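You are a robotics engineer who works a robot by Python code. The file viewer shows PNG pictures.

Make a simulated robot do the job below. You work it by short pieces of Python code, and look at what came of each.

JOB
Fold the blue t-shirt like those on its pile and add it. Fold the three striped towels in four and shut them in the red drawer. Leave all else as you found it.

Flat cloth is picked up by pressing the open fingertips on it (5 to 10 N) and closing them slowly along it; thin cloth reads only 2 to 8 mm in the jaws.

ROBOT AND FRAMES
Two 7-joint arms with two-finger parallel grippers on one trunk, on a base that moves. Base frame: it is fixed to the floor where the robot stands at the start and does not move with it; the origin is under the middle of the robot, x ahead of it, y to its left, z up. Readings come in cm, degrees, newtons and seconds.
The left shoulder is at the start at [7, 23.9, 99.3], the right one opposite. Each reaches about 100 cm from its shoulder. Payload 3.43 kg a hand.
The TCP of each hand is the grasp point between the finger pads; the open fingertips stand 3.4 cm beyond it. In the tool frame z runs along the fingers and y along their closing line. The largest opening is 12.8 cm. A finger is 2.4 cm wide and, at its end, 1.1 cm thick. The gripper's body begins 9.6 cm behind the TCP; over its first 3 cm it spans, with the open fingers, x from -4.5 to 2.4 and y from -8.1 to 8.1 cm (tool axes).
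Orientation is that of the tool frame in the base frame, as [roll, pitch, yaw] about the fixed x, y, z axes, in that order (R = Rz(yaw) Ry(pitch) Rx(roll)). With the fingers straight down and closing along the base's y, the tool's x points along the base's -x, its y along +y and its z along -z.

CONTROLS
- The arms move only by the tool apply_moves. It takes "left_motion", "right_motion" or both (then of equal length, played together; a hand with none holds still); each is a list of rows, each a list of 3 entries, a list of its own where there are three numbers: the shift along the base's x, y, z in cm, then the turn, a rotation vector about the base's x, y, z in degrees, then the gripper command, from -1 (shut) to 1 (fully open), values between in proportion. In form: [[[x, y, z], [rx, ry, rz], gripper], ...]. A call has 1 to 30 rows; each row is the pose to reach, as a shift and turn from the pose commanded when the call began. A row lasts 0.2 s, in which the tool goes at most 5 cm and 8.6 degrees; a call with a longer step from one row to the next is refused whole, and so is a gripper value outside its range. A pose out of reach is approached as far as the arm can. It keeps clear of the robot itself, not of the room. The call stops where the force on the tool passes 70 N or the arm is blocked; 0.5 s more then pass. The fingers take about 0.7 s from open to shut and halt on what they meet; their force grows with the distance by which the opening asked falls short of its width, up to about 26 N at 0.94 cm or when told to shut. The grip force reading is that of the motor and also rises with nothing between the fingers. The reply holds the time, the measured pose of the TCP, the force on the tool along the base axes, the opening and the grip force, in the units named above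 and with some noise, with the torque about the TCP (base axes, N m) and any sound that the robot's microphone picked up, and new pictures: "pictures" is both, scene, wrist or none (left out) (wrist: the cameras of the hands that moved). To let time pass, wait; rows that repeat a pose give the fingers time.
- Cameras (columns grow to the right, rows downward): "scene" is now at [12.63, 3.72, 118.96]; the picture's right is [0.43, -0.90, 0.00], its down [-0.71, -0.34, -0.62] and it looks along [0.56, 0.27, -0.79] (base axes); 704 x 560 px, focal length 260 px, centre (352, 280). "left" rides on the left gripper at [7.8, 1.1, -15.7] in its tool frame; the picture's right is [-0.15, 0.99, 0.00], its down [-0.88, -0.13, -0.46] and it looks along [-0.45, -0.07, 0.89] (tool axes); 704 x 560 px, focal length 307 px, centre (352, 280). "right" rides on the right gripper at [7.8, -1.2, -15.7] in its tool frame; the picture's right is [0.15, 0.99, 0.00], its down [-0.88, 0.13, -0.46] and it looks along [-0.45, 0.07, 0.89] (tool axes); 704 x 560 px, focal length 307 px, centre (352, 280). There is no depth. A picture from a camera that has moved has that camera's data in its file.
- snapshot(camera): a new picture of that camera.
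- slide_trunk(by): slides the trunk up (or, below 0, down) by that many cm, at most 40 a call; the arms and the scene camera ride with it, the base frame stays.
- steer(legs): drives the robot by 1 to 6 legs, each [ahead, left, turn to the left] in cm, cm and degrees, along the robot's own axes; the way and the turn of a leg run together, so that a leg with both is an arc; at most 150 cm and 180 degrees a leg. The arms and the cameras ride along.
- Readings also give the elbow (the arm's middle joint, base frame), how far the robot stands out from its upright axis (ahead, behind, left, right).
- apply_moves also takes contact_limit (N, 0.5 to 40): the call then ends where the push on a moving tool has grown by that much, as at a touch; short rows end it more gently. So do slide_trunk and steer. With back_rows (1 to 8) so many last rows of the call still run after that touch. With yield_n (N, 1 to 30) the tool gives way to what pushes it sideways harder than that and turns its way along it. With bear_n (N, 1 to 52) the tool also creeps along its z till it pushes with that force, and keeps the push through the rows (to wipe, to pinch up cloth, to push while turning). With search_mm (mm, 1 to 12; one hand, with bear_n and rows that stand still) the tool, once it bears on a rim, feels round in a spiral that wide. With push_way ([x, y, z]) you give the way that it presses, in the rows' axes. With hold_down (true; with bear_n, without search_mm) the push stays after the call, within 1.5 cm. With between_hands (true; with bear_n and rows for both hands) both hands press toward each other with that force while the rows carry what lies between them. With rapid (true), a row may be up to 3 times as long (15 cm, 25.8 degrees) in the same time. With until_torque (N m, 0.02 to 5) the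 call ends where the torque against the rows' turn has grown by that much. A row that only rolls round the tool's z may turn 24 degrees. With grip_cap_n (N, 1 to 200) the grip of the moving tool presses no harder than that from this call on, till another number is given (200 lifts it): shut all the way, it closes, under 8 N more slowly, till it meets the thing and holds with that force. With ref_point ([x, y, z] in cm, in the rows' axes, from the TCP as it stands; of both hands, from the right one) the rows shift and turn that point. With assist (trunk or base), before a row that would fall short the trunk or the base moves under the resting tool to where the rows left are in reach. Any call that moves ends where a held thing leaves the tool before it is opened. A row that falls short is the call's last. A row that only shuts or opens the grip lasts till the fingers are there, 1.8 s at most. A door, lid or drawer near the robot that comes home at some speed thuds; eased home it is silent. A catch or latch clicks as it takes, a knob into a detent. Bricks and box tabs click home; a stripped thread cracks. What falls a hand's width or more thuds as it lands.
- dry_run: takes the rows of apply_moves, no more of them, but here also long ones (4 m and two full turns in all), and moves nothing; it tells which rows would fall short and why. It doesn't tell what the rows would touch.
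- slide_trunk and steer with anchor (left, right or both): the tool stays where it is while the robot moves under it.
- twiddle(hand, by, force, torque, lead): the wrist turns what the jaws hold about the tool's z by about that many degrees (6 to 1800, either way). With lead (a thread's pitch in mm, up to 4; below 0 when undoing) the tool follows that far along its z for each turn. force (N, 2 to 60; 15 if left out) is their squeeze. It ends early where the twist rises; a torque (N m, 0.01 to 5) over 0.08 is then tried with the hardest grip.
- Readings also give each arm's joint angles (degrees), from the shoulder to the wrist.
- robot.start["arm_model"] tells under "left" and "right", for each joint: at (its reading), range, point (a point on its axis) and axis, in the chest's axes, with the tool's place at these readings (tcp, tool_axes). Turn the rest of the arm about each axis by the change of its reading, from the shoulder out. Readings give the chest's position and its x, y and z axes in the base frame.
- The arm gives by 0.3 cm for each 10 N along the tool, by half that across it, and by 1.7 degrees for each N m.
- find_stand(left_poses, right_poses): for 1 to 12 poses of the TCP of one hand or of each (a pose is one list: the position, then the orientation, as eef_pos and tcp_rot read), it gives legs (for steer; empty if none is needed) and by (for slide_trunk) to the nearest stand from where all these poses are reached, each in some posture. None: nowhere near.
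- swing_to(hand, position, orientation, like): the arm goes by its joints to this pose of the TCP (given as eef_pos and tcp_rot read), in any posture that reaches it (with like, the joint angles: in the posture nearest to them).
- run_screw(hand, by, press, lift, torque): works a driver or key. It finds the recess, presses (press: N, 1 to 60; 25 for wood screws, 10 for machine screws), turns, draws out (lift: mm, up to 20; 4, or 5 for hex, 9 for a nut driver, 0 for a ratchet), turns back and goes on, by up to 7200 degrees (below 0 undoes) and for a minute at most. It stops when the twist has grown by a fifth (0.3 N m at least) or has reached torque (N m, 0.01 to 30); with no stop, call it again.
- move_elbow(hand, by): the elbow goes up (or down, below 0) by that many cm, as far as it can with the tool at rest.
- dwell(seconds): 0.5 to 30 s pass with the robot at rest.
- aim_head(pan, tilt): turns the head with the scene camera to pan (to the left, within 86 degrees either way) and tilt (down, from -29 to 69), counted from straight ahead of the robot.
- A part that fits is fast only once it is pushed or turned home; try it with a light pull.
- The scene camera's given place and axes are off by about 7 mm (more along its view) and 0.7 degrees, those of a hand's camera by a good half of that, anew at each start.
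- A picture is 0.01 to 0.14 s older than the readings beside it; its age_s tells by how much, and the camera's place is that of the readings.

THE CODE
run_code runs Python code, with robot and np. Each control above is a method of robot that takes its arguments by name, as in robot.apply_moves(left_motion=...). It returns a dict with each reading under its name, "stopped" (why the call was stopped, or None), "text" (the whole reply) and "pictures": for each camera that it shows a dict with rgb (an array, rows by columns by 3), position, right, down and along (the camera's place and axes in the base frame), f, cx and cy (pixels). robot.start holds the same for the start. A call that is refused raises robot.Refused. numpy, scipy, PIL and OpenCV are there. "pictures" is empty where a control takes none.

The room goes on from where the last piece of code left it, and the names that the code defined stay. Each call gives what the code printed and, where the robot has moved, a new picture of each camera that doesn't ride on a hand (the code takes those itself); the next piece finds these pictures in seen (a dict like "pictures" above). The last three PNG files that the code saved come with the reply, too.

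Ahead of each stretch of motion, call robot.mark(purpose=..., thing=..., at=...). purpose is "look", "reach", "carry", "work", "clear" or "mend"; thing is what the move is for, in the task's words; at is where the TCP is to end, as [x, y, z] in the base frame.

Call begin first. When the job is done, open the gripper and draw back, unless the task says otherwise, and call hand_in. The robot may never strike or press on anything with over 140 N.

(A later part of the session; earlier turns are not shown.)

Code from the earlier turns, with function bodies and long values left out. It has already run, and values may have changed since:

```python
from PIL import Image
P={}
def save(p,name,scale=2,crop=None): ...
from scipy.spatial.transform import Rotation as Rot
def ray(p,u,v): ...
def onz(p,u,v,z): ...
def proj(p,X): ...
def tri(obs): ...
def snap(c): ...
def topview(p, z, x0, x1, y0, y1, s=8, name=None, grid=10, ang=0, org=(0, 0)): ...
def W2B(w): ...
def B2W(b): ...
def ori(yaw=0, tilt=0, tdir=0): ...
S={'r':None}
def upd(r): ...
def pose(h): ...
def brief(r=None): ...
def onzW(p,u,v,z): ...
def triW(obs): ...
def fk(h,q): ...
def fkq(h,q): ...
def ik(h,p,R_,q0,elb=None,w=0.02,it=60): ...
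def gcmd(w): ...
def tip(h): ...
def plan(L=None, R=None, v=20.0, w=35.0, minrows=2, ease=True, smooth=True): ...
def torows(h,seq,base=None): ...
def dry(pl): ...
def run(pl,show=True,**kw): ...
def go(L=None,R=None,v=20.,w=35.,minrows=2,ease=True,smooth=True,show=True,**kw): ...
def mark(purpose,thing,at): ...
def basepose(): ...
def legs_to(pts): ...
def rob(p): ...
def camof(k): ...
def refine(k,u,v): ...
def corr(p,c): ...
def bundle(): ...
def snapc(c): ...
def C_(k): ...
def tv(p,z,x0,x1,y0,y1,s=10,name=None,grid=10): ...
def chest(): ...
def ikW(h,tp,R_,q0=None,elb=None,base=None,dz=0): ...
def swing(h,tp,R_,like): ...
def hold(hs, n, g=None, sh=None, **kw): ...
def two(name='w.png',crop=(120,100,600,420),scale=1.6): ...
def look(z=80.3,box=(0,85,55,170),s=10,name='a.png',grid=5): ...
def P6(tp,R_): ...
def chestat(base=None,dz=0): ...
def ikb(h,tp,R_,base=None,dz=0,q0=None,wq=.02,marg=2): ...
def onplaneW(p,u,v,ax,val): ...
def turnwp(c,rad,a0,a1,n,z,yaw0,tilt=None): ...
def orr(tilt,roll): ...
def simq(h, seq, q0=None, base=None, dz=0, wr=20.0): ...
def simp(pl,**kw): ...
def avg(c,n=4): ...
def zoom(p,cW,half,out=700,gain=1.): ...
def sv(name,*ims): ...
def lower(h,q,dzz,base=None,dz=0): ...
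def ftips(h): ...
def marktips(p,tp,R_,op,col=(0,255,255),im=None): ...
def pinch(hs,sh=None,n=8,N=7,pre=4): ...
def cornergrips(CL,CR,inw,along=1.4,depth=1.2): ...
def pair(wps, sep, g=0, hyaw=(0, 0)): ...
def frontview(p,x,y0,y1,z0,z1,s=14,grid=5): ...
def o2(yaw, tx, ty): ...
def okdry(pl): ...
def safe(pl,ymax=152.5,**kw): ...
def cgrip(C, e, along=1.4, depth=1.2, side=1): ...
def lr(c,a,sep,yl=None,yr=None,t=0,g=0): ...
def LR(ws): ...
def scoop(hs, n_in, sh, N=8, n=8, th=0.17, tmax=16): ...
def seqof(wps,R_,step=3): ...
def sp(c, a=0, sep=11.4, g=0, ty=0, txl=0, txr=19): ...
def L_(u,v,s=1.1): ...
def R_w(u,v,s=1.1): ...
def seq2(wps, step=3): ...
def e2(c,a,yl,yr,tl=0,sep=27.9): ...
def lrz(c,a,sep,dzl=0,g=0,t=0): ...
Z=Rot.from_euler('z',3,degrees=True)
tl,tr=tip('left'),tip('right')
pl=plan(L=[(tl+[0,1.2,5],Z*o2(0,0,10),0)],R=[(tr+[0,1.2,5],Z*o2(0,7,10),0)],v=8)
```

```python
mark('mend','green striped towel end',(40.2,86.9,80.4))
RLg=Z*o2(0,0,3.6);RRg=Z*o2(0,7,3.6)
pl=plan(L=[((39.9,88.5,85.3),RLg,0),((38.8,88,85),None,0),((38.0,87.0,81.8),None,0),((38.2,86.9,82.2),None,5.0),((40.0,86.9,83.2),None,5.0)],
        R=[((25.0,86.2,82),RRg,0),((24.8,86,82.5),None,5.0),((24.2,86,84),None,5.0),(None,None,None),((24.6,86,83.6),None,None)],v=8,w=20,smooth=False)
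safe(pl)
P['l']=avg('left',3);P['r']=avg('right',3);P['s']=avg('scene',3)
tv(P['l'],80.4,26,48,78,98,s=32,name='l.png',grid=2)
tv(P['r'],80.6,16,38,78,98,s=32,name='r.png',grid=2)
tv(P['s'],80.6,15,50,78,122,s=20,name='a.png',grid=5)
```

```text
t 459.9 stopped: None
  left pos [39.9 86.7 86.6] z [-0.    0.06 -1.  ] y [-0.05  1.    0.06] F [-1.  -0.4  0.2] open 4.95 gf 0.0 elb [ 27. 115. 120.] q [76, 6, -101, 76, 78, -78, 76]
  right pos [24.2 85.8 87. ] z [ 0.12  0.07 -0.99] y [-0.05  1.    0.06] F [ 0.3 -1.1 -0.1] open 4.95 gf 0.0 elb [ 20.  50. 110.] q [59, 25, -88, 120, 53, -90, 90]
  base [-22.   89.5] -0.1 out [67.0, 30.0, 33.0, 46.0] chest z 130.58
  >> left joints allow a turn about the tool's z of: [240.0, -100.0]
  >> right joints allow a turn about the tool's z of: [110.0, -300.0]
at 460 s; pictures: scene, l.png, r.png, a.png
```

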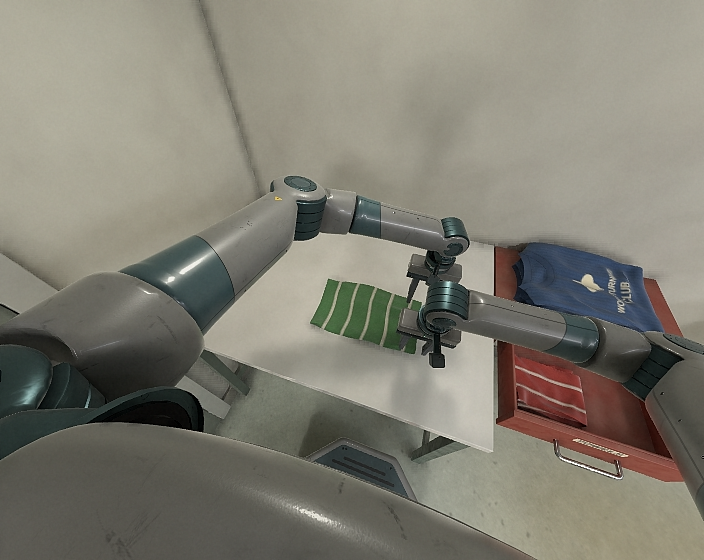

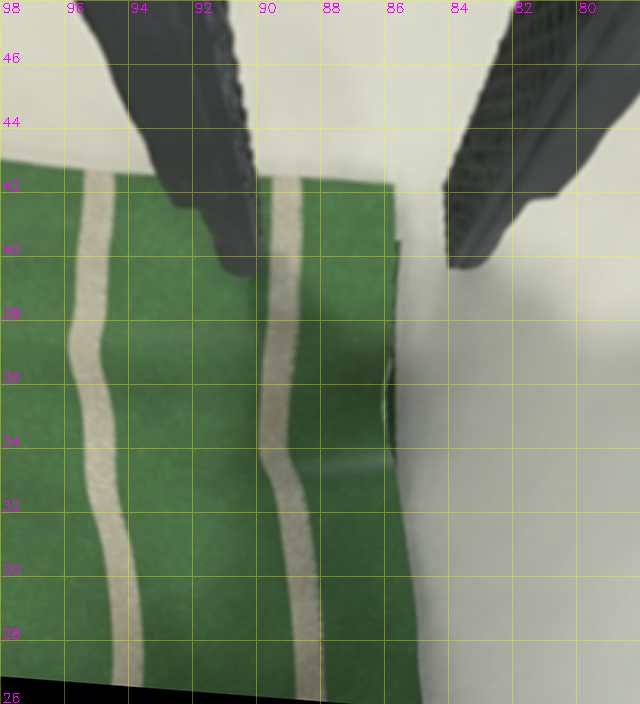

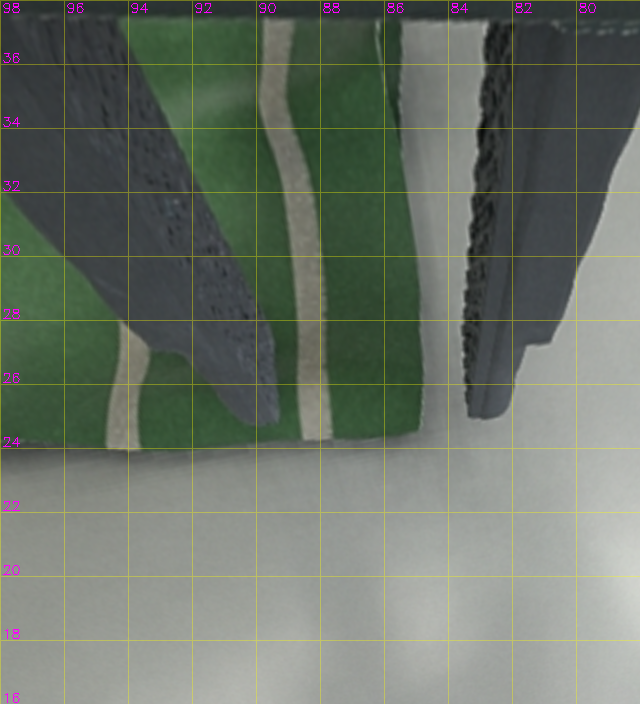

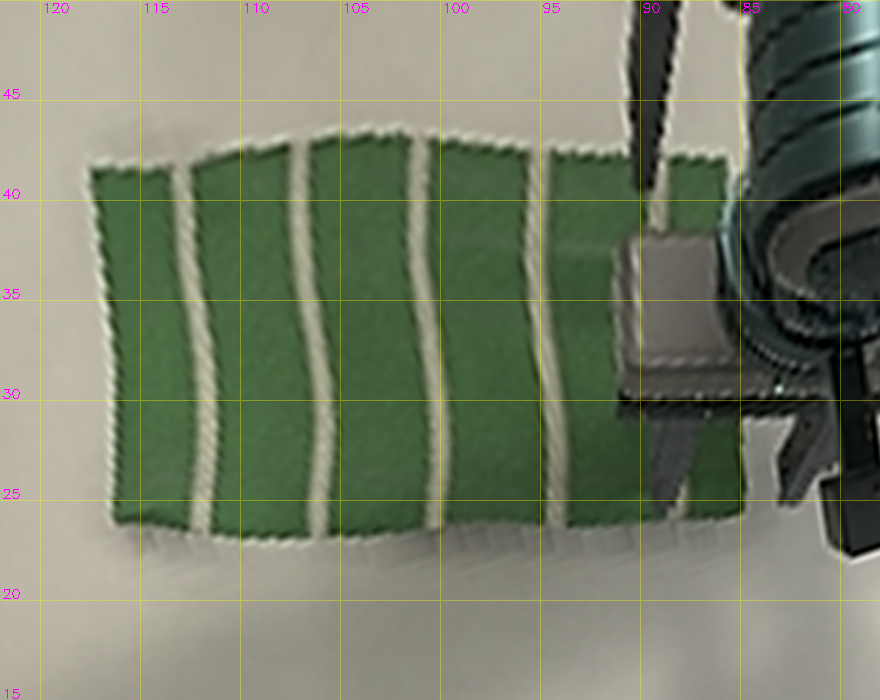

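```python
RLg=Z*o2(0,0,3.4);RRg=Z*o2(0,10,3.4)
pl=plan(L=[((39.2,87.4,81.0),RLg,5.0)],R=[((25.2,86.7,81.3),RRg,5.0)],v=8)
safe(pl,show=False)
r=scoop(['left','right'],Z.apply([0,1,0]),2.2,n=10,th=0.14)
brief()
P['l']=avg('left',3);P['r']=avg('right',3)
sv('z.png',zoom(P['l'],tip('left')+[-1.5,0,0],130,750,1.2),zoom(P['r'],tip('right'),130,750,1.2))
```

```text
touch {'left': [39.23, 87.46, 80.2], 'right': [25.33, 86.79, 80.43]} {'left': [0.1, -0.4, 7.3], 'right': [-0.8, -1.1, 7.2]}
t 470.6 stopped: None
  left pos [39.1 88.3 83.8] z [-0.02  0.28 -0.96] y [-0.06  0.96  0.28] F [-0.  -4.8  6.6] open 1.23 gf 24.2 elb [ 27. 111. 119.] q [75, 1, -106, 69, 76, -86, 76]
  right pos [24.6 87.8 83.9] z [ 0.16  0.28 -0.95] y [-0.05  0.96  0.28] F [-0.1 -5.5  7.5] open 0.69 gf 4.2 elb [ 17.  48. 107.] q [53, 29, -87, 118, 45, -75, 87]
  base [-22.   89.5] -0.1 out [66.0, 30.0, 30.0, 49.0] chest z 130.64
  >> left joints allow a turn about the tool's z of: [240.0, -100.0]
  >> right joints allow a turn about the tool's z of: [150.0, -310.0]
at 471 s; pictures: scene, z.png
```

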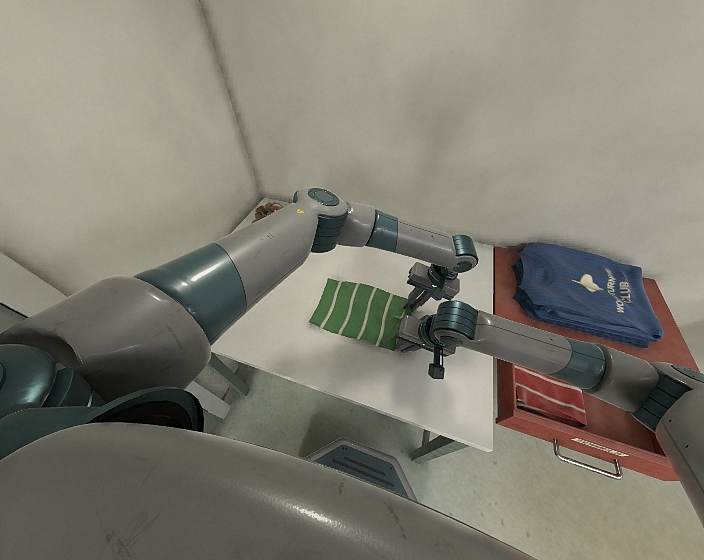

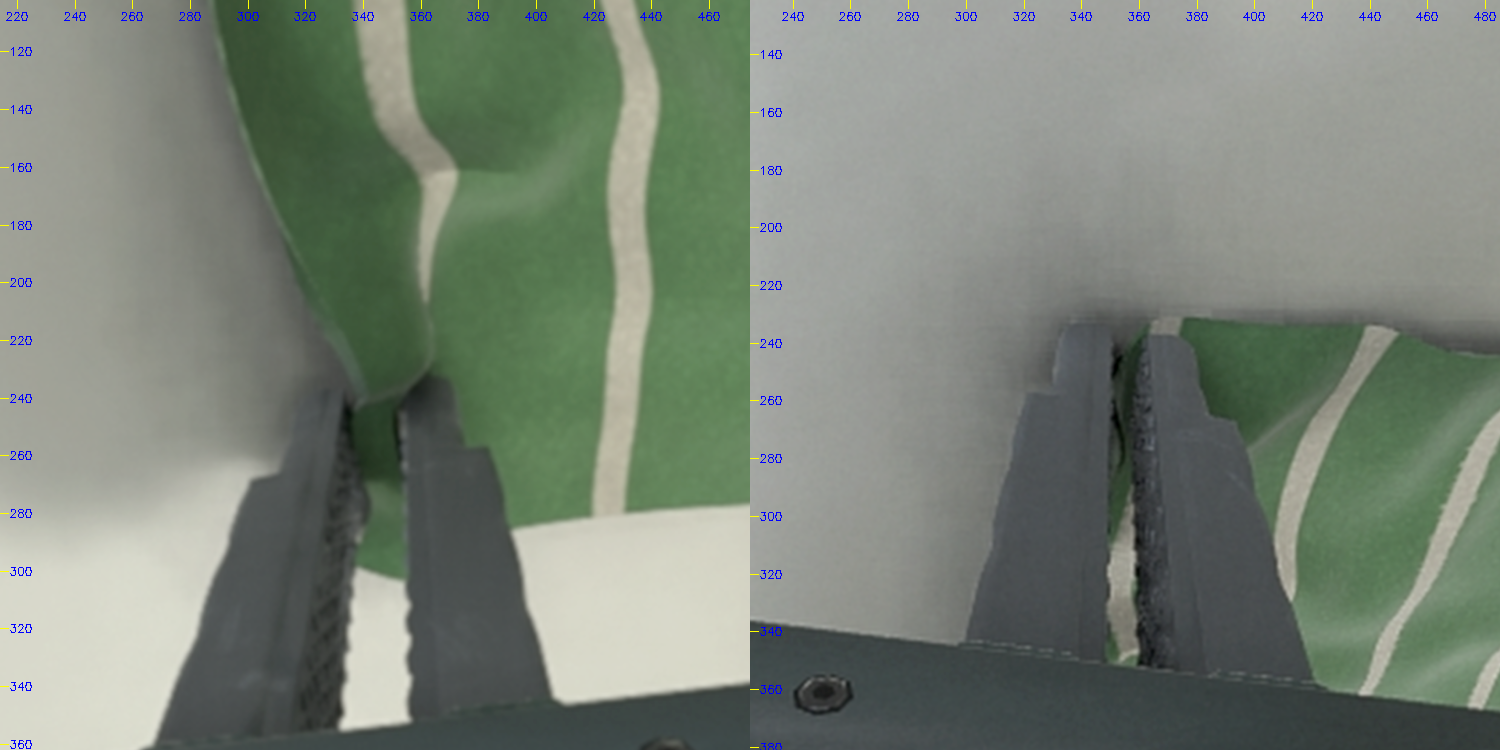

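```python
mark('carry','green striped towel',(39,35,113))
tl,tr=tip('left'),tip('right');print(tl,tr)
pl=plan(L=[(tl+[0,0,.5],None,0),(tl+[0,.1,1],None,0),(tl+[0,1.0,5],Z*o2(0,0,10),0)],R=[(tr+[0,0,.5],None,0),(tr+[0,.1,1],None,0),(tr+[0,1.0,5],Z*o2(0,10,10),0)],v=4)
safe(pl)
P['l']=avg('left',3);P['r']=avg('right',3)
sv('z.png',zoom(P['l'],tip('left')+[-1.5,0,0],130,750,1.2),zoom(P['r'],tip('right'),130,750,1.2))
```

```text
[39.08012936 89.26218816 80.50171023] [25.16152459 88.79942227 80.64400876]
t 472.9 stopped: None
  left pos [39.2 89.9 88.6] z [-0.01  0.18 -0.98] y [-0.05  0.98  0.18] F [0.2 0.5 0.5] open 1.23 gf 24.8 elb [ 27. 116. 121.] q [78, 8, -101, 80, 78, -85, 78]
  right pos [24.7 89.3 88.7] z [ 0.17  0.19 -0.97] y [-0.05  0.98  0.18] F [ 0.7 -1.3 -0.6] open 0.3 gf 26.3 elb [ 20.  51. 110.] q [58, 24, -86, 121, 50, -87, 92]
  base [-22.   89.5] -0.1 out [66.0, 30.0, 34.0, 45.0] chest z 130.64
  >> left joints allow a turn about the tool's z of: [250.0, -110.0]
  >> right joints allow a turn about the tool's z of: [110.0, -310.0]
at 473 s; pictures: scene, z.png
```

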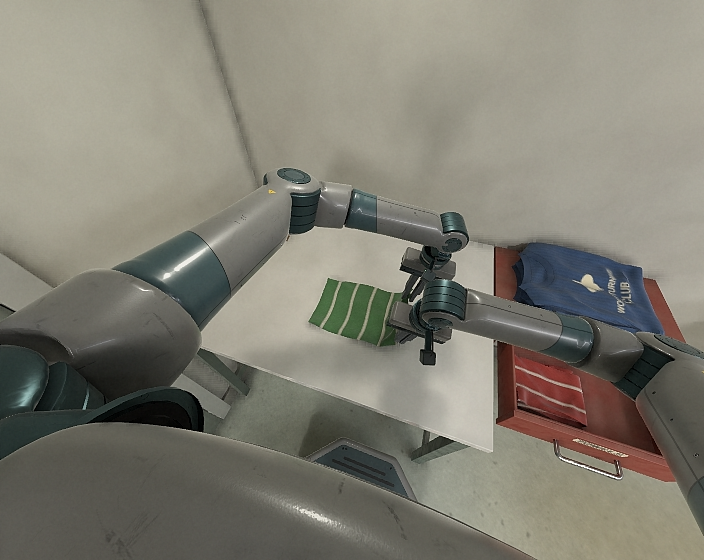

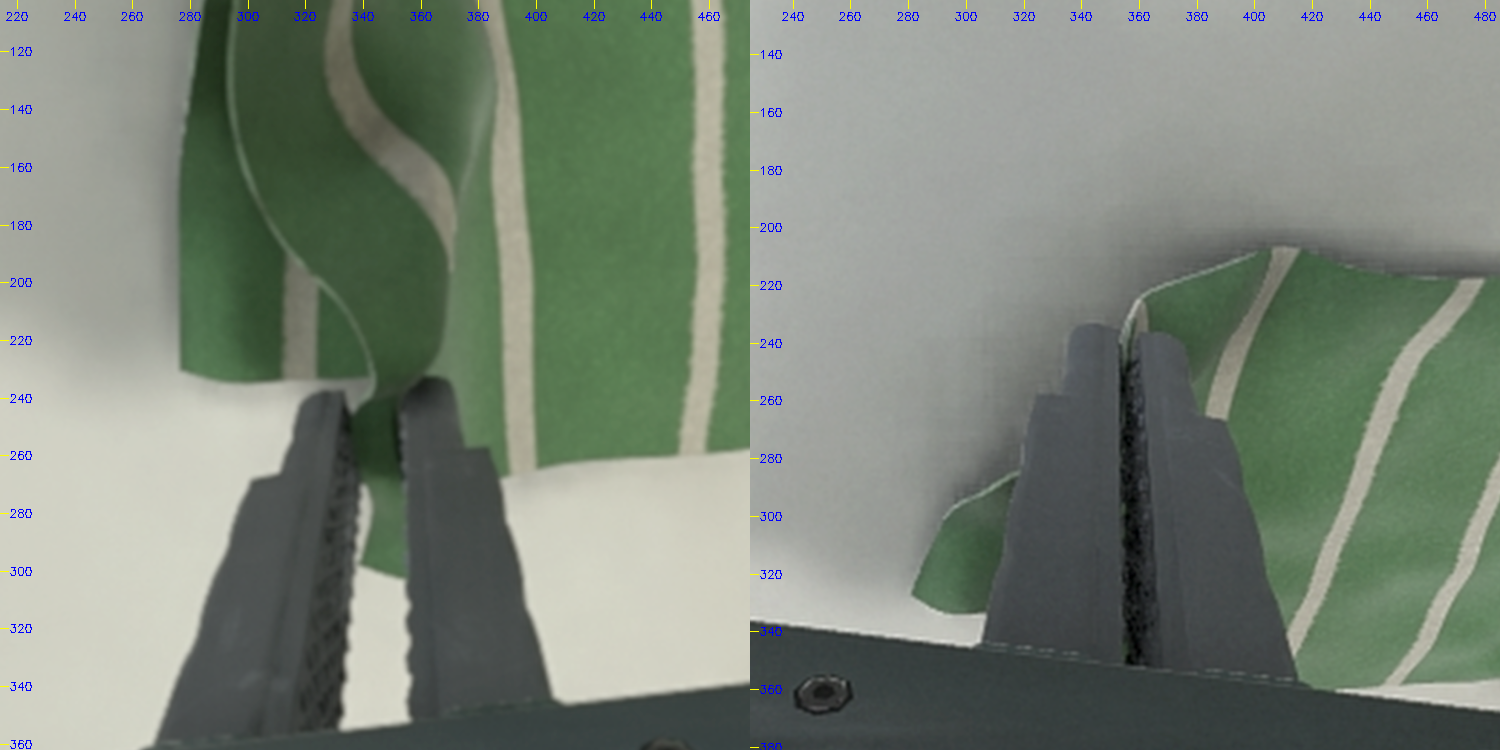

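```python
mark('mend','green striped towel end',(39.2,87.3,80.4))
RLg=Z*o2(0,0,3.7)
pl=plan(L=[((39.2,89.0,82.0),RLg,0),((39.2,87.6,82.2),None,4.4),((39.2,87.2,82.6),None,4.4)],
        R=[((25.2,88.4,82.8),Z*o2(0,12,5),0),(None,None,None),(None,None,None)],v=6,w=15,smooth=False)
safe(pl)
P['l']=avg('left',3)
tv(P['l'],80.4,26,48,78,98,s=32,name='l.png',grid=2)
sv('z.png',zoom(P['l'],tip('left')+[-2.5,0,-1],140,800,1.2))
```

```text
t 474.9 stopped: None
  left pos [39.2 87.  86. ] z [ 0.    0.07 -1.  ] y [-0.05  1.    0.07] F [ 0.1 -0.4  0.4] open 4.41 gf 0.0 elb [ 27. 116. 119.] q [75, 7, -100, 78, 76, -79, 77]
  right pos [24.5 88.  86.1] z [ 0.2   0.1  -0.98] y [-0.05  0.99  0.09] F [ 0.5 -1.2 -0.3] open 0.3 gf 26.1 elb [ 20.  52. 109.] q [57, 23, -89, 119, 46, -90, 92]
  base [-22.   89.5] -0.1 out [66.0, 30.0, 34.0, 44.0] chest z 130.66
  >> left joints allow a turn about the tool's z of: [250.0, -100.0]
  >> right joints allow a turn about the tool's z of: [120.0, -310.0]
at 475 s; pictures: scene, l.png, z.png
```

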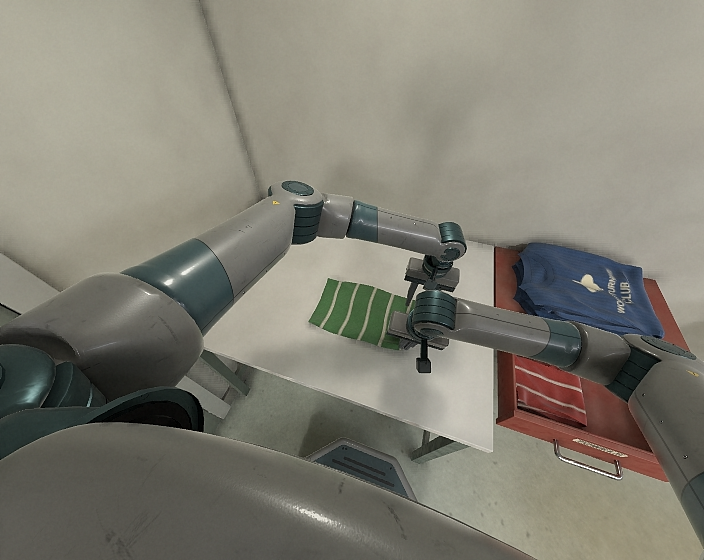

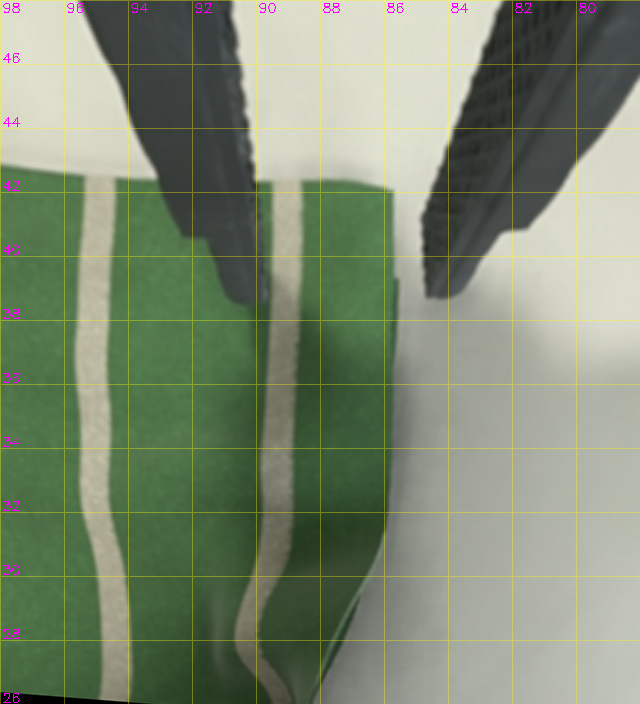

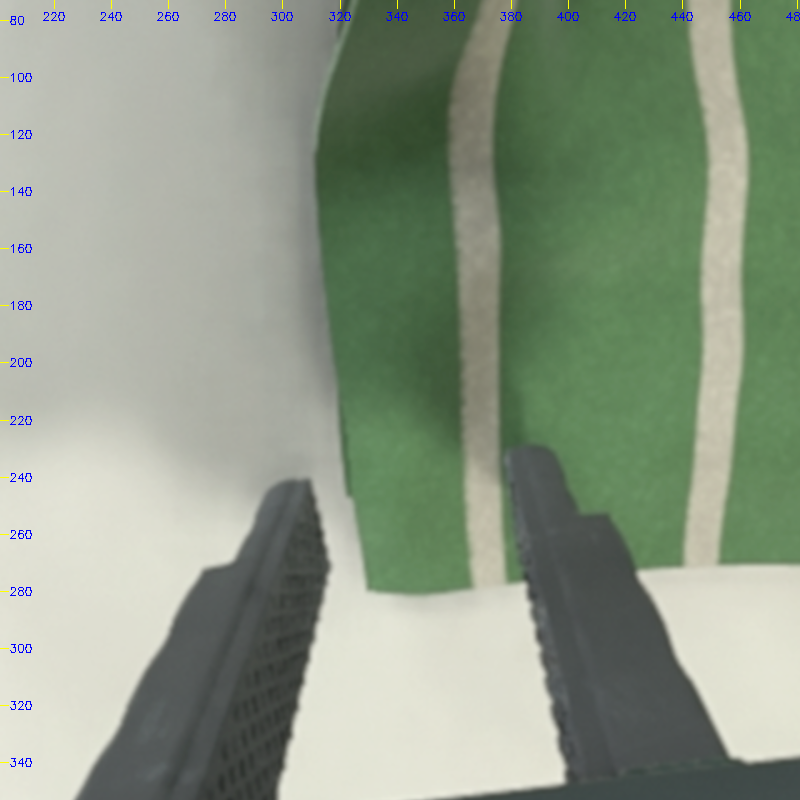

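```python
P['r']=avg('right',4);P['s']=avg('scene',5)
sv('z.png',zoom(P['r'],tip('right')+[2,0,-1],130,700,1.3),zoom(P['s'],(30,92,81),45,700,1.3))
Image.fromarray(P['l']['rgb']).resize((1056,840),Image.BICUBIC).save('w.png')
```

```text
at 475 s; pictures: z.png, w.png
```

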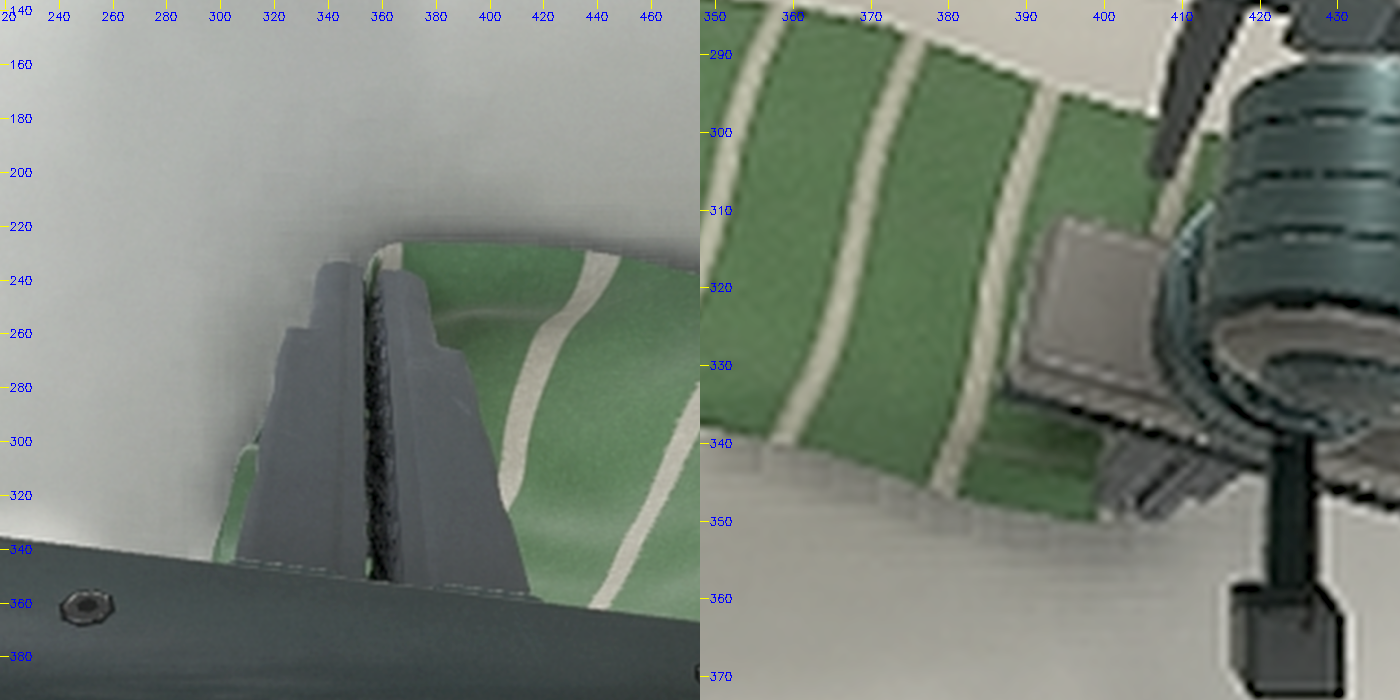

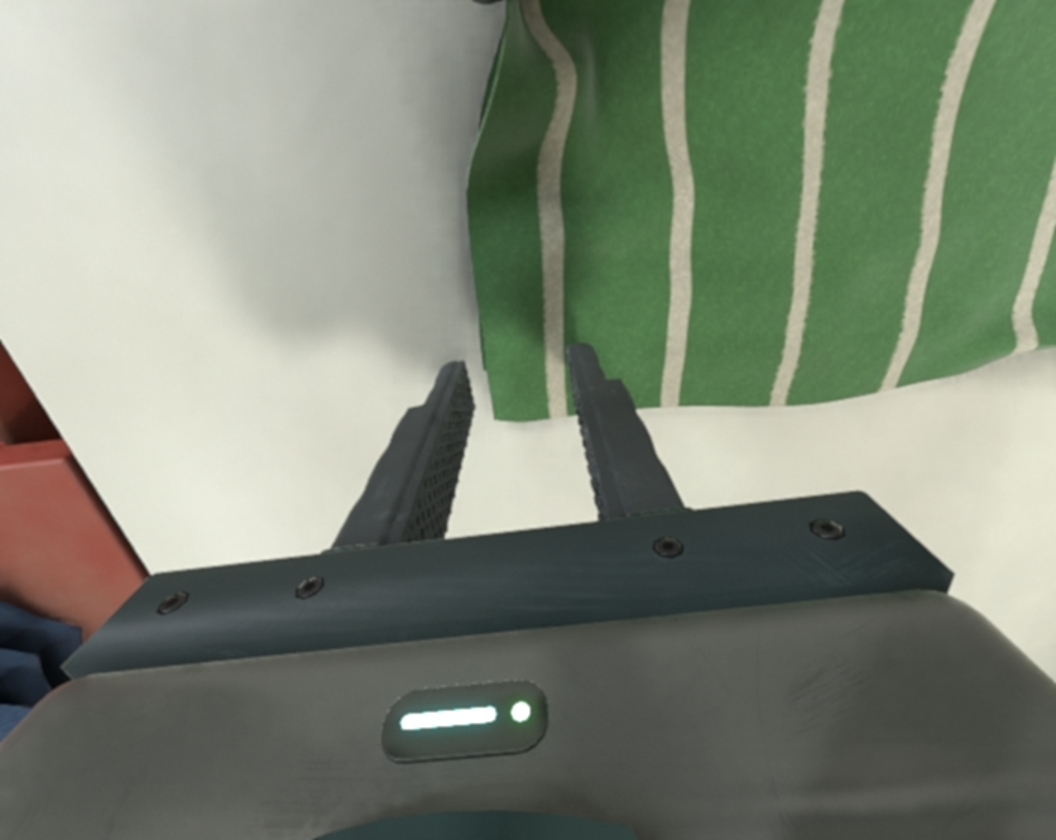

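```python
pl=plan(L=[((37.9,87.2,81.0),Z*o2(0,0,4.0),4.0)],R=[((25.2,88.4,82.6),Z*o2(0,15,5),0)],v=6,w=15)
safe(pl,show=False)
r=scoop(['left'],Z.apply([0,1,0]),1.7,n=8,th=0.145)
brief()
P['l']=avg('left',3)
sv('z.png',zoom(P['l'],tip('left')+[-1.5,0,0],110,800,1.3))
```

```text
touch {'left': [37.89, 87.28, 80.22]} {'left': [-0.2, 0.1, 7.9]}
t 484.6 stopped: None
  left pos [37.9 87.6 83.7] z [-0.01  0.28 -0.96] y [-0.05  0.96  0.28] F [ 0.5 -4.8  6.8] open 0.75 gf 4.0 elb [ 26. 111. 118.] q [74, 1, -105, 72, 75, -87, 78]
  right pos [24.3 88.  85.9] z [ 0.26  0.1  -0.96] y [-0.05  1.    0.09] F [ 0.4 -1.6 -0.7] open 0.3 gf 26.3 elb [ 19.  52. 108.] q [56, 23, -91, 121, 41, -90, 94]
  base [-22.   89.5] -0.1 out [65.0, 30.0, 30.0, 44.0] chest z 130.66
  >> left joints allow a turn about the tool's z of: [250.0, -110.0]
at 485 s; pictures: scene, z.png
```

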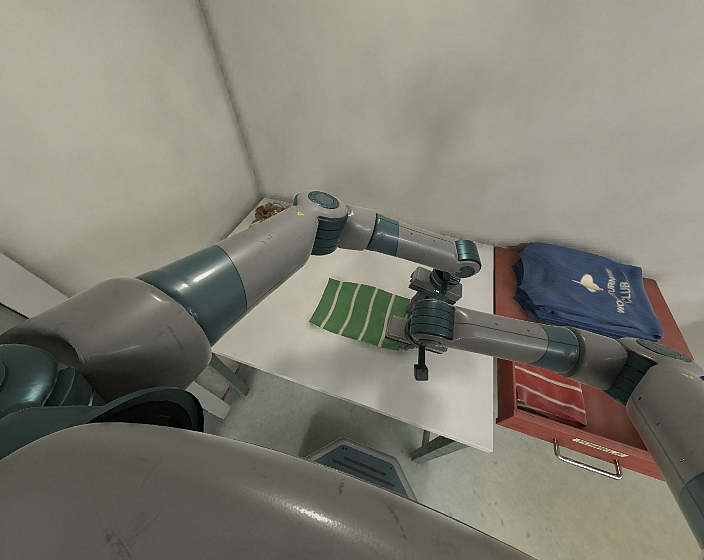

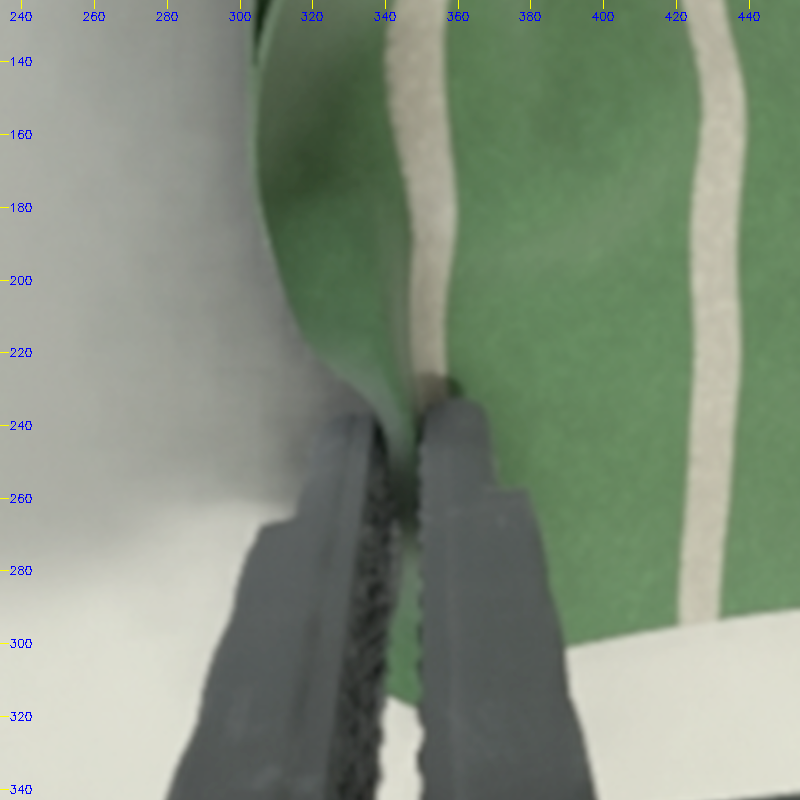

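```python
mark('carry','green striped towel',(39,35,113))
tl,tr=tip('left'),tip('right');print(tl,tr,gcmd(0))
pl={'left':[(tl+[0,0,.1],pose('left')[1],0)]*4}
run(pl,show=False);print(S['r']['left_opening'],S['r']['left_grip_force'],S['r']['left_force'])
if S['r']['left_opening']<0.7 and S['r']['left_grip_force']>12:
    pl=plan(L=[((37.9,89.7,85.5),Z*o2(0,0,10),0)],R=[((25.2,89.2,85.7),Z*o2(0,15,8),0)],v=7)
    safe(pl)
P['l']=avg('left',3)
sv('z.png',zoom(P['l'],tip('left')+[-1.5,0,0],130,800,1.3))
```

```text
[37.8227542  88.56732052 80.43171023] [25.17707976 88.33198869 82.60038868] -1.0
0.75 3.6 [0.3, -4.5, 4.6]
at 486 s; pictures: scene, z.png
```

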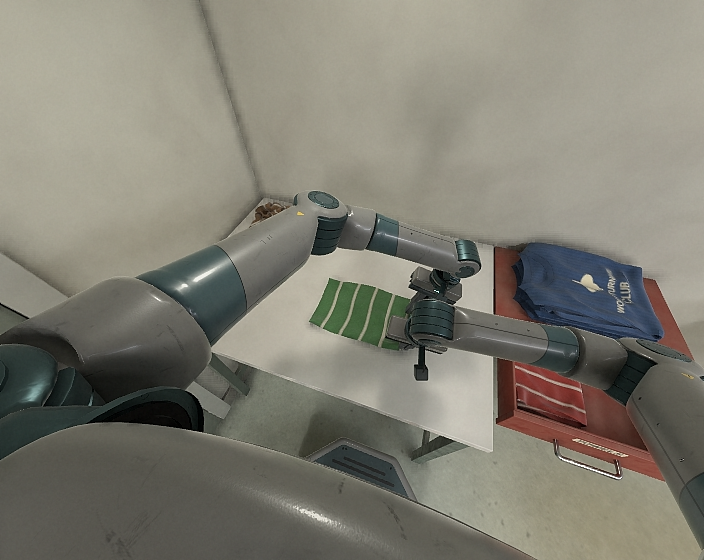

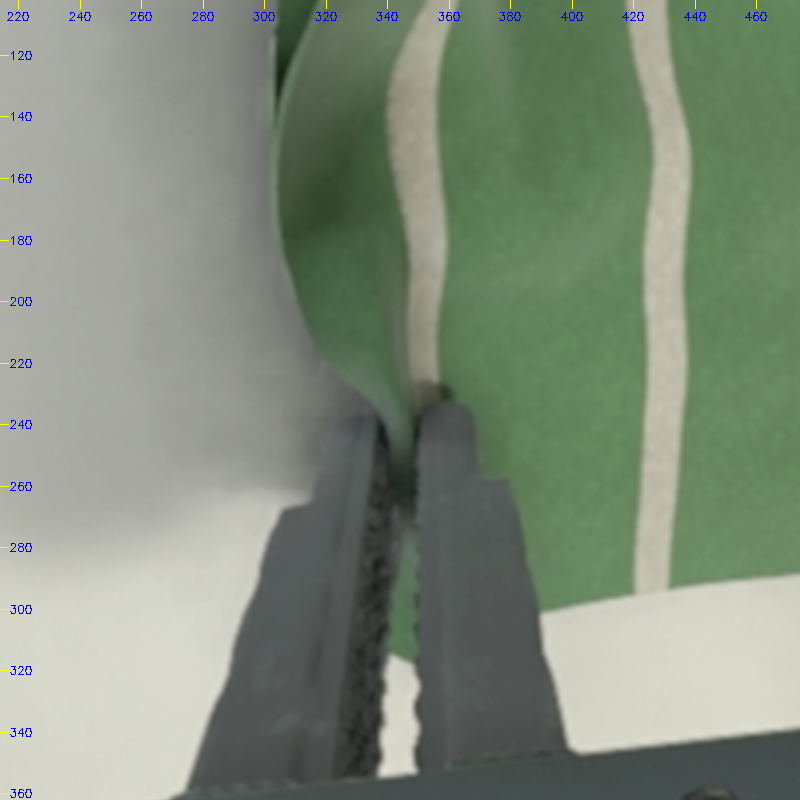

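```python
tl=tip('left')
pl={'left':[(tl+[0,-.2*min(i+1,2),-.05],pose('left')[1],0) for i in range(5)]}
run(pl,show=False);print(S['r']['left_opening'],S['r']['left_grip_force'],S['r']['left_force'])
if S['r']['left_opening']<0.7 and S['r']['left_grip_force']>12:
    pl=plan(L=[((37.9,89.4,85.5),Z*o2(0,0,10),0)],R=[((25.2,89.1,85.7),Z*o2(0,15,8),0)],v=7)
    safe(pl)
P['l']=avg('left',3)
sv('z.png',zoom(P['l'],tip('left')+[-1.5,0,0],130,800,1.3))
```

```text
0.72 2.3 [-1.5, 1.2, 6.2]
at 487 s; pictures: scene, z.png
```

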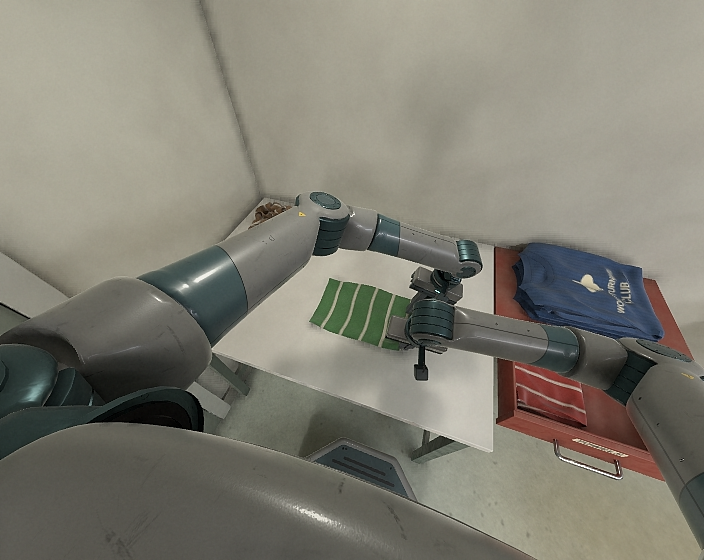

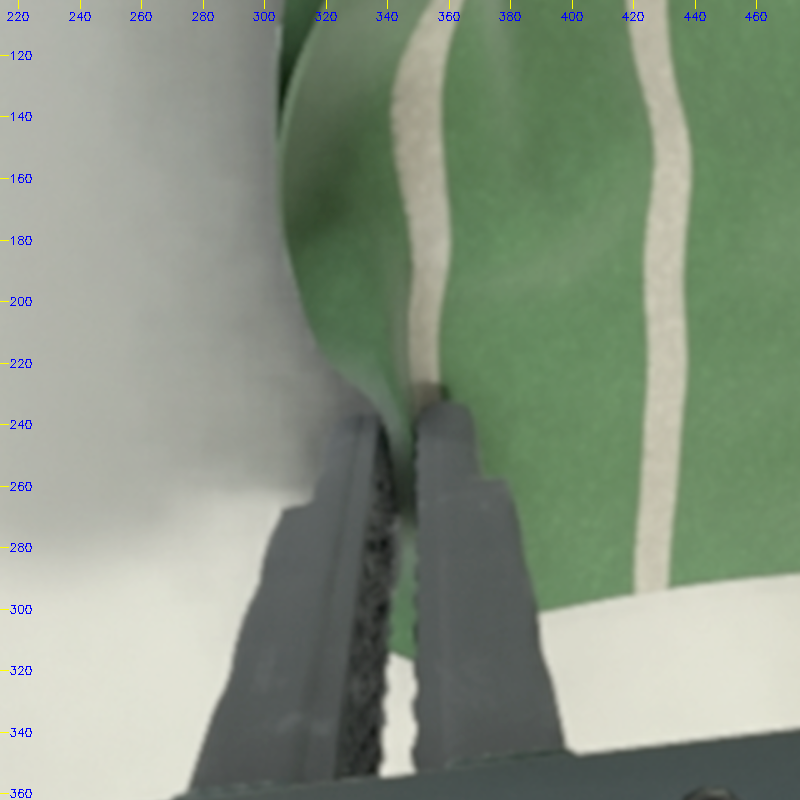

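```python
tl=tip('left')
pl=plan(L=[(tl+[0,0,.6],None,0),((37.9,89.3,85.5),Z*o2(0,0,10),0)],R=[((25.2,88.4,82.9),None,0),((25.2,89.1,85.7),Z*o2(0,15,8),0)],v=5)
safe(pl)
P['l']=avg('left',3)
sv('z.png',zoom(P['l'],tip('left')+[-1.5,0,0],130,800,1.3))
```

```text
t 488.7 stopped: None
  left pos [37.9 88.7 88.6] z [-0.01  0.17 -0.98] y [-0.05  0.98  0.17] F [0.1 0.2 0.3] open 0.75 gf 2.9 elb [ 27. 116. 120.] q [77, 7, -100, 82, 77, -87, 80]
  right pos [24.3 88.6 88.9] z [ 0.25  0.14 -0.96] y [-0.05  0.99  0.14] F [ 0.5 -1.8 -0.7] open 0.3 gf 26.3 elb [ 20.  51. 110.] q [58, 24, -88, 124, 44, -90, 95]
  base [-22.   89.5] -0.1 out [64.0, 30.0, 33.0, 44.0] chest z 130.6
  >> left joints allow a turn about the tool's z of: [250.0, -110.0]
  >> right joints allow a turn about the tool's z of: [110.0, -320.0]
at 489 s; pictures: scene, z.png
```

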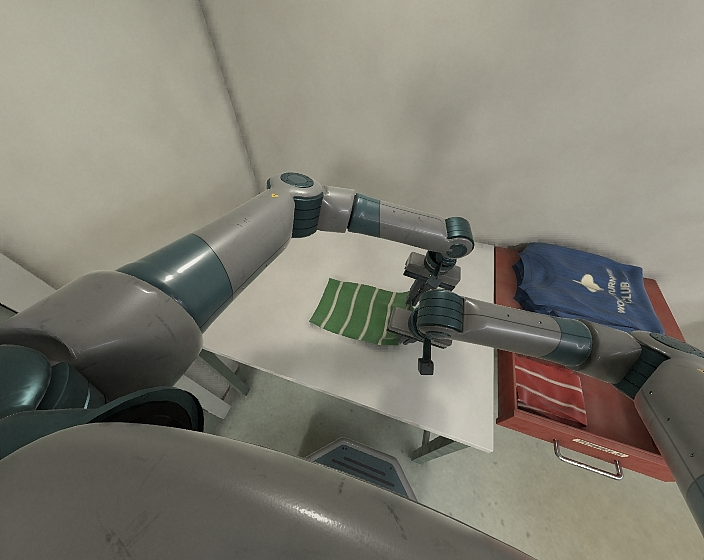

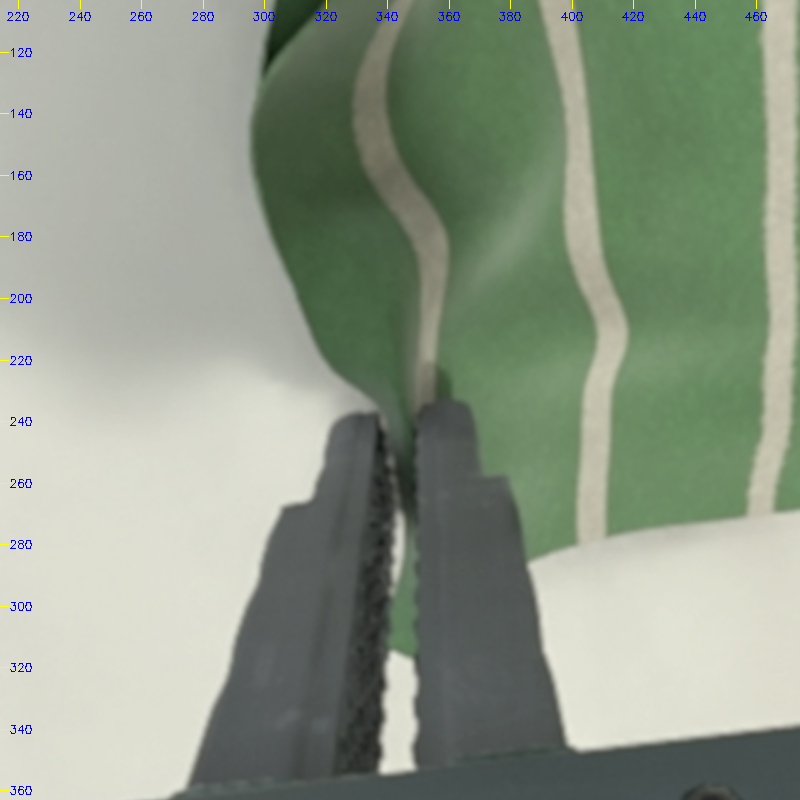

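```python
ws=[sp((32.5,94,97),2,12.7,ty=6,txr=15),sp((33.5,101.5,112.5),0,12.7,ty=2,txr=15)]
pl=plan(**LR(ws),v=18)
simp(pl)
safe(pl)
P['s']=avg('scene',3);P['r']=avg('right',3);P['l']=avg('left',3)
sv('z.png',zoom(P['s'],(32,101,92),70,600,1.2),zoom(P['r'],(32,101,92),130,600,1.2),zoom(P['l'],(34,101,105),190,600,1.2))
for by in (20,23,26):
    path=[(by+12,112.5),(35,97),(29,90),(16.5,80),(24,78),(31,69)]
    print(by)
    simp({'left':seqof([(37.4,y,z) for y,z in path],o2(0,0,0))},base=(-24.5,by,0))
    simp({'right':seqof([(24.7,y,z) for y,z in path],o2(0,15,0))},base=(-24.5,by,0))
```

```text
SIM left end q [ 96.  28. -86.  96.  96. -98.  69.] elb [ 25. 131. 135.] elb ymax 131.0 zmin 121.0 err 0.0 margin [74. 31. 48. 48. 68. 17. 92.]
SIM right end q [  83.   -2.  -70.  110.   74. -114.  105.] elb [ 28.  70. 126.] elb ymax 70.0 zmin 110.0 err 0.0 margin [87. 21. 59. 20. 90.  1. 67.]
t 492.2 stopped: None
  left pos [ 39.8 101.3 115.9] z [-0.    0.03 -1.  ] y [-0.    1.    0.03] F [-0.1 -0.2  0.5] open 0.72 gf 3.5 elb [ 25. 131. 136.] q [97, 28, -86, 97, 96, -98, 70]
  right pos [ 26.3 101.4 115.8] z [ 0.26  0.04 -0.97] y [0.   1.   0.04] F [ 0.3 -1.4 -0.9] open 0.3 gf 26.0 elb [ 28.  68. 135.] q [95, 1, -82, 111, 82, -99, 109]
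  base [-22.   89.5] -0.1 out [66.0, 30.0, 48.0, 30.0] chest z 130.64
  >> left joints allow a turn about the tool's z of: [240.0, -100.0]
  >> right joints allow a turn about the tool's z of: [60.0, -280.0]
20
SIM left end q [  63.   20. -101.   73.   70.  -65.   60.] elb [ 20.  55. 111.] elb ymax 64.0 zmin 111.0 err 0.0 margin [ 76.  30.  46.  45.  69.  20. 101.]
SIM right end q [  60.   -1. -112.   86.   44.  -72.  104.] elb [ 20.   0. 108.] elb ymax 2.0 zmin 108.0 err 0.0 margin [77. 19. 35. 29. 83. 16. 63.]
23
SIM left end q [  63.   16. -101.   71.   70.  -65.   62.] elb [ 20.  56. 111.] elb ymax 65.0 zmin 111.0 err 0.0 margin [ 76.  26.  46.  46.  69.  20. 100.]
SIM right end q [  60.    3. -112.   90.   42.  -73.  104.] elb [ 20.  -0. 108.] elb ymax 2.0 zmin 108.0 err 0.0 margin [77. 23. 35. 26. 83. 16. 63.]
26
SIM left end q [  63.   13. -102.   69.   70.  -65.   63.] elb [ 21.  56. 111.] elb ymax 68.0 zmin 111.0 err 0.0 margin [76. 22. 45. 47. 69. 20. 99.]
SIM right end q [  60.    7. -111.   94.   41.  -73.  104.] elb [ 20.  -0. 108.] elb ymax 5.0 zmin 108.0 err 0.0 margin [77. 24. 36. 24. 83. 16. 63.]
at 494 s; pictures: scene, z.png
```

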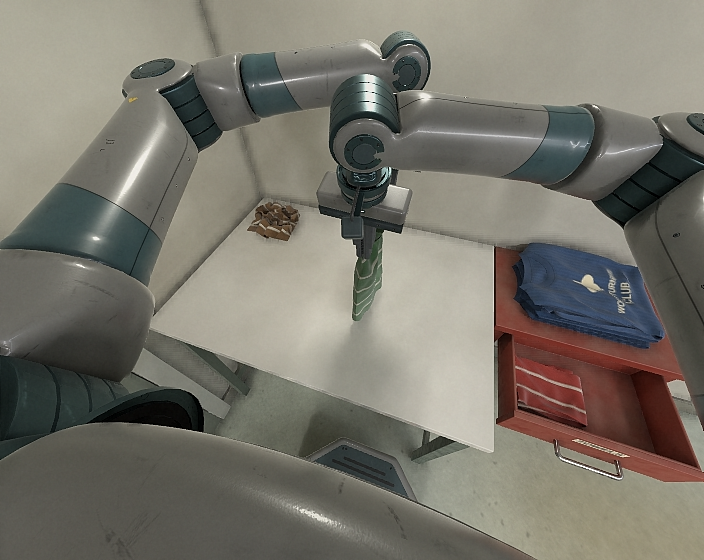

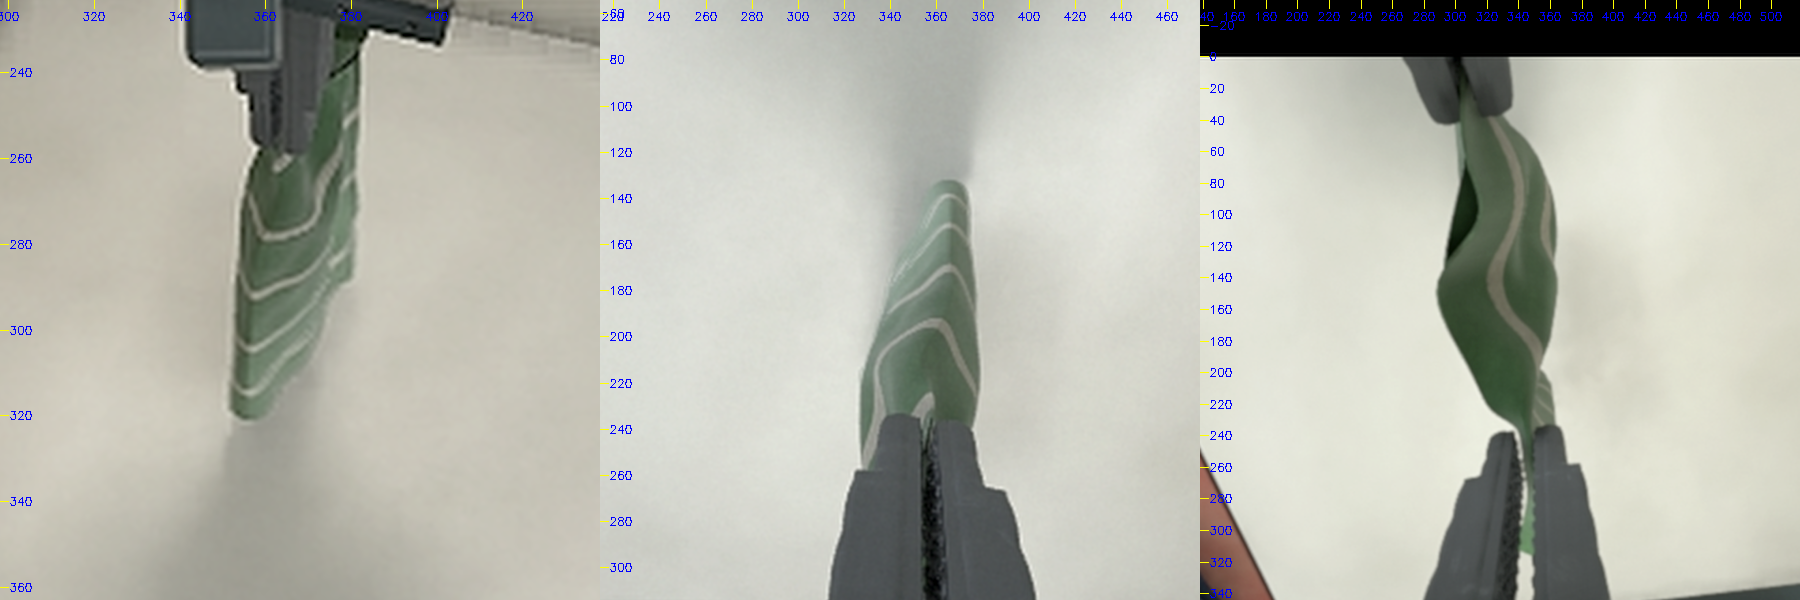

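```python
print(triW([(P['s'],356,321),(P['r'],365,131.5)]))
legs=legs_to([(-24.6,78,0),(-24.6,24,0)]);print(legs)
r=upd(robot.steer(legs=legs));brief()
P['s']=avg('scene',3);P['r']=avg('right',3);P['l']=avg('left',3)
tv(P['s'],67,10,55,10,66,s=16,name='a.png',grid=5)
two('w.png',crop=(0,0,704,560),scale=1.1)
print(tip('left'),tip('right'))
```

```text
(array([ 28.2, 103.3,  82.1]), [0.03, 0.03])
[[-2.55, -11.53, 0.05], [0.0, -54.0, 0]]
t 498.5 stopped: None
  left pos [ 37.2  36.2 115.9] z [ 0.    0.03 -1.  ] y [0.   1.   0.03] F [-0.4 -0.6 -0.1] open 0.72 gf 3.0 elb [ 22.  65. 136.] q [97, 28, -86, 97, 96, -98, 70]
  right pos [ 23.6  36.2 115.8] z [ 0.26  0.03 -0.97] y [0.   1.   0.04] F [ 0.5 -1.4 -1.1] open 0.3 gf 25.9 elb [ 25.   3. 135.] q [95, 1, -82, 111, 82, -99, 108]
  base [-24.1  24.5] -0.4 out [66.0, 30.0, 48.0, 30.0] chest z 130.64
[ 37.15032162  36.26539399 112.46149648] [ 24.50105716  36.35443385 112.49652801]
at 502 s; pictures: scene, a.png, w.png
```

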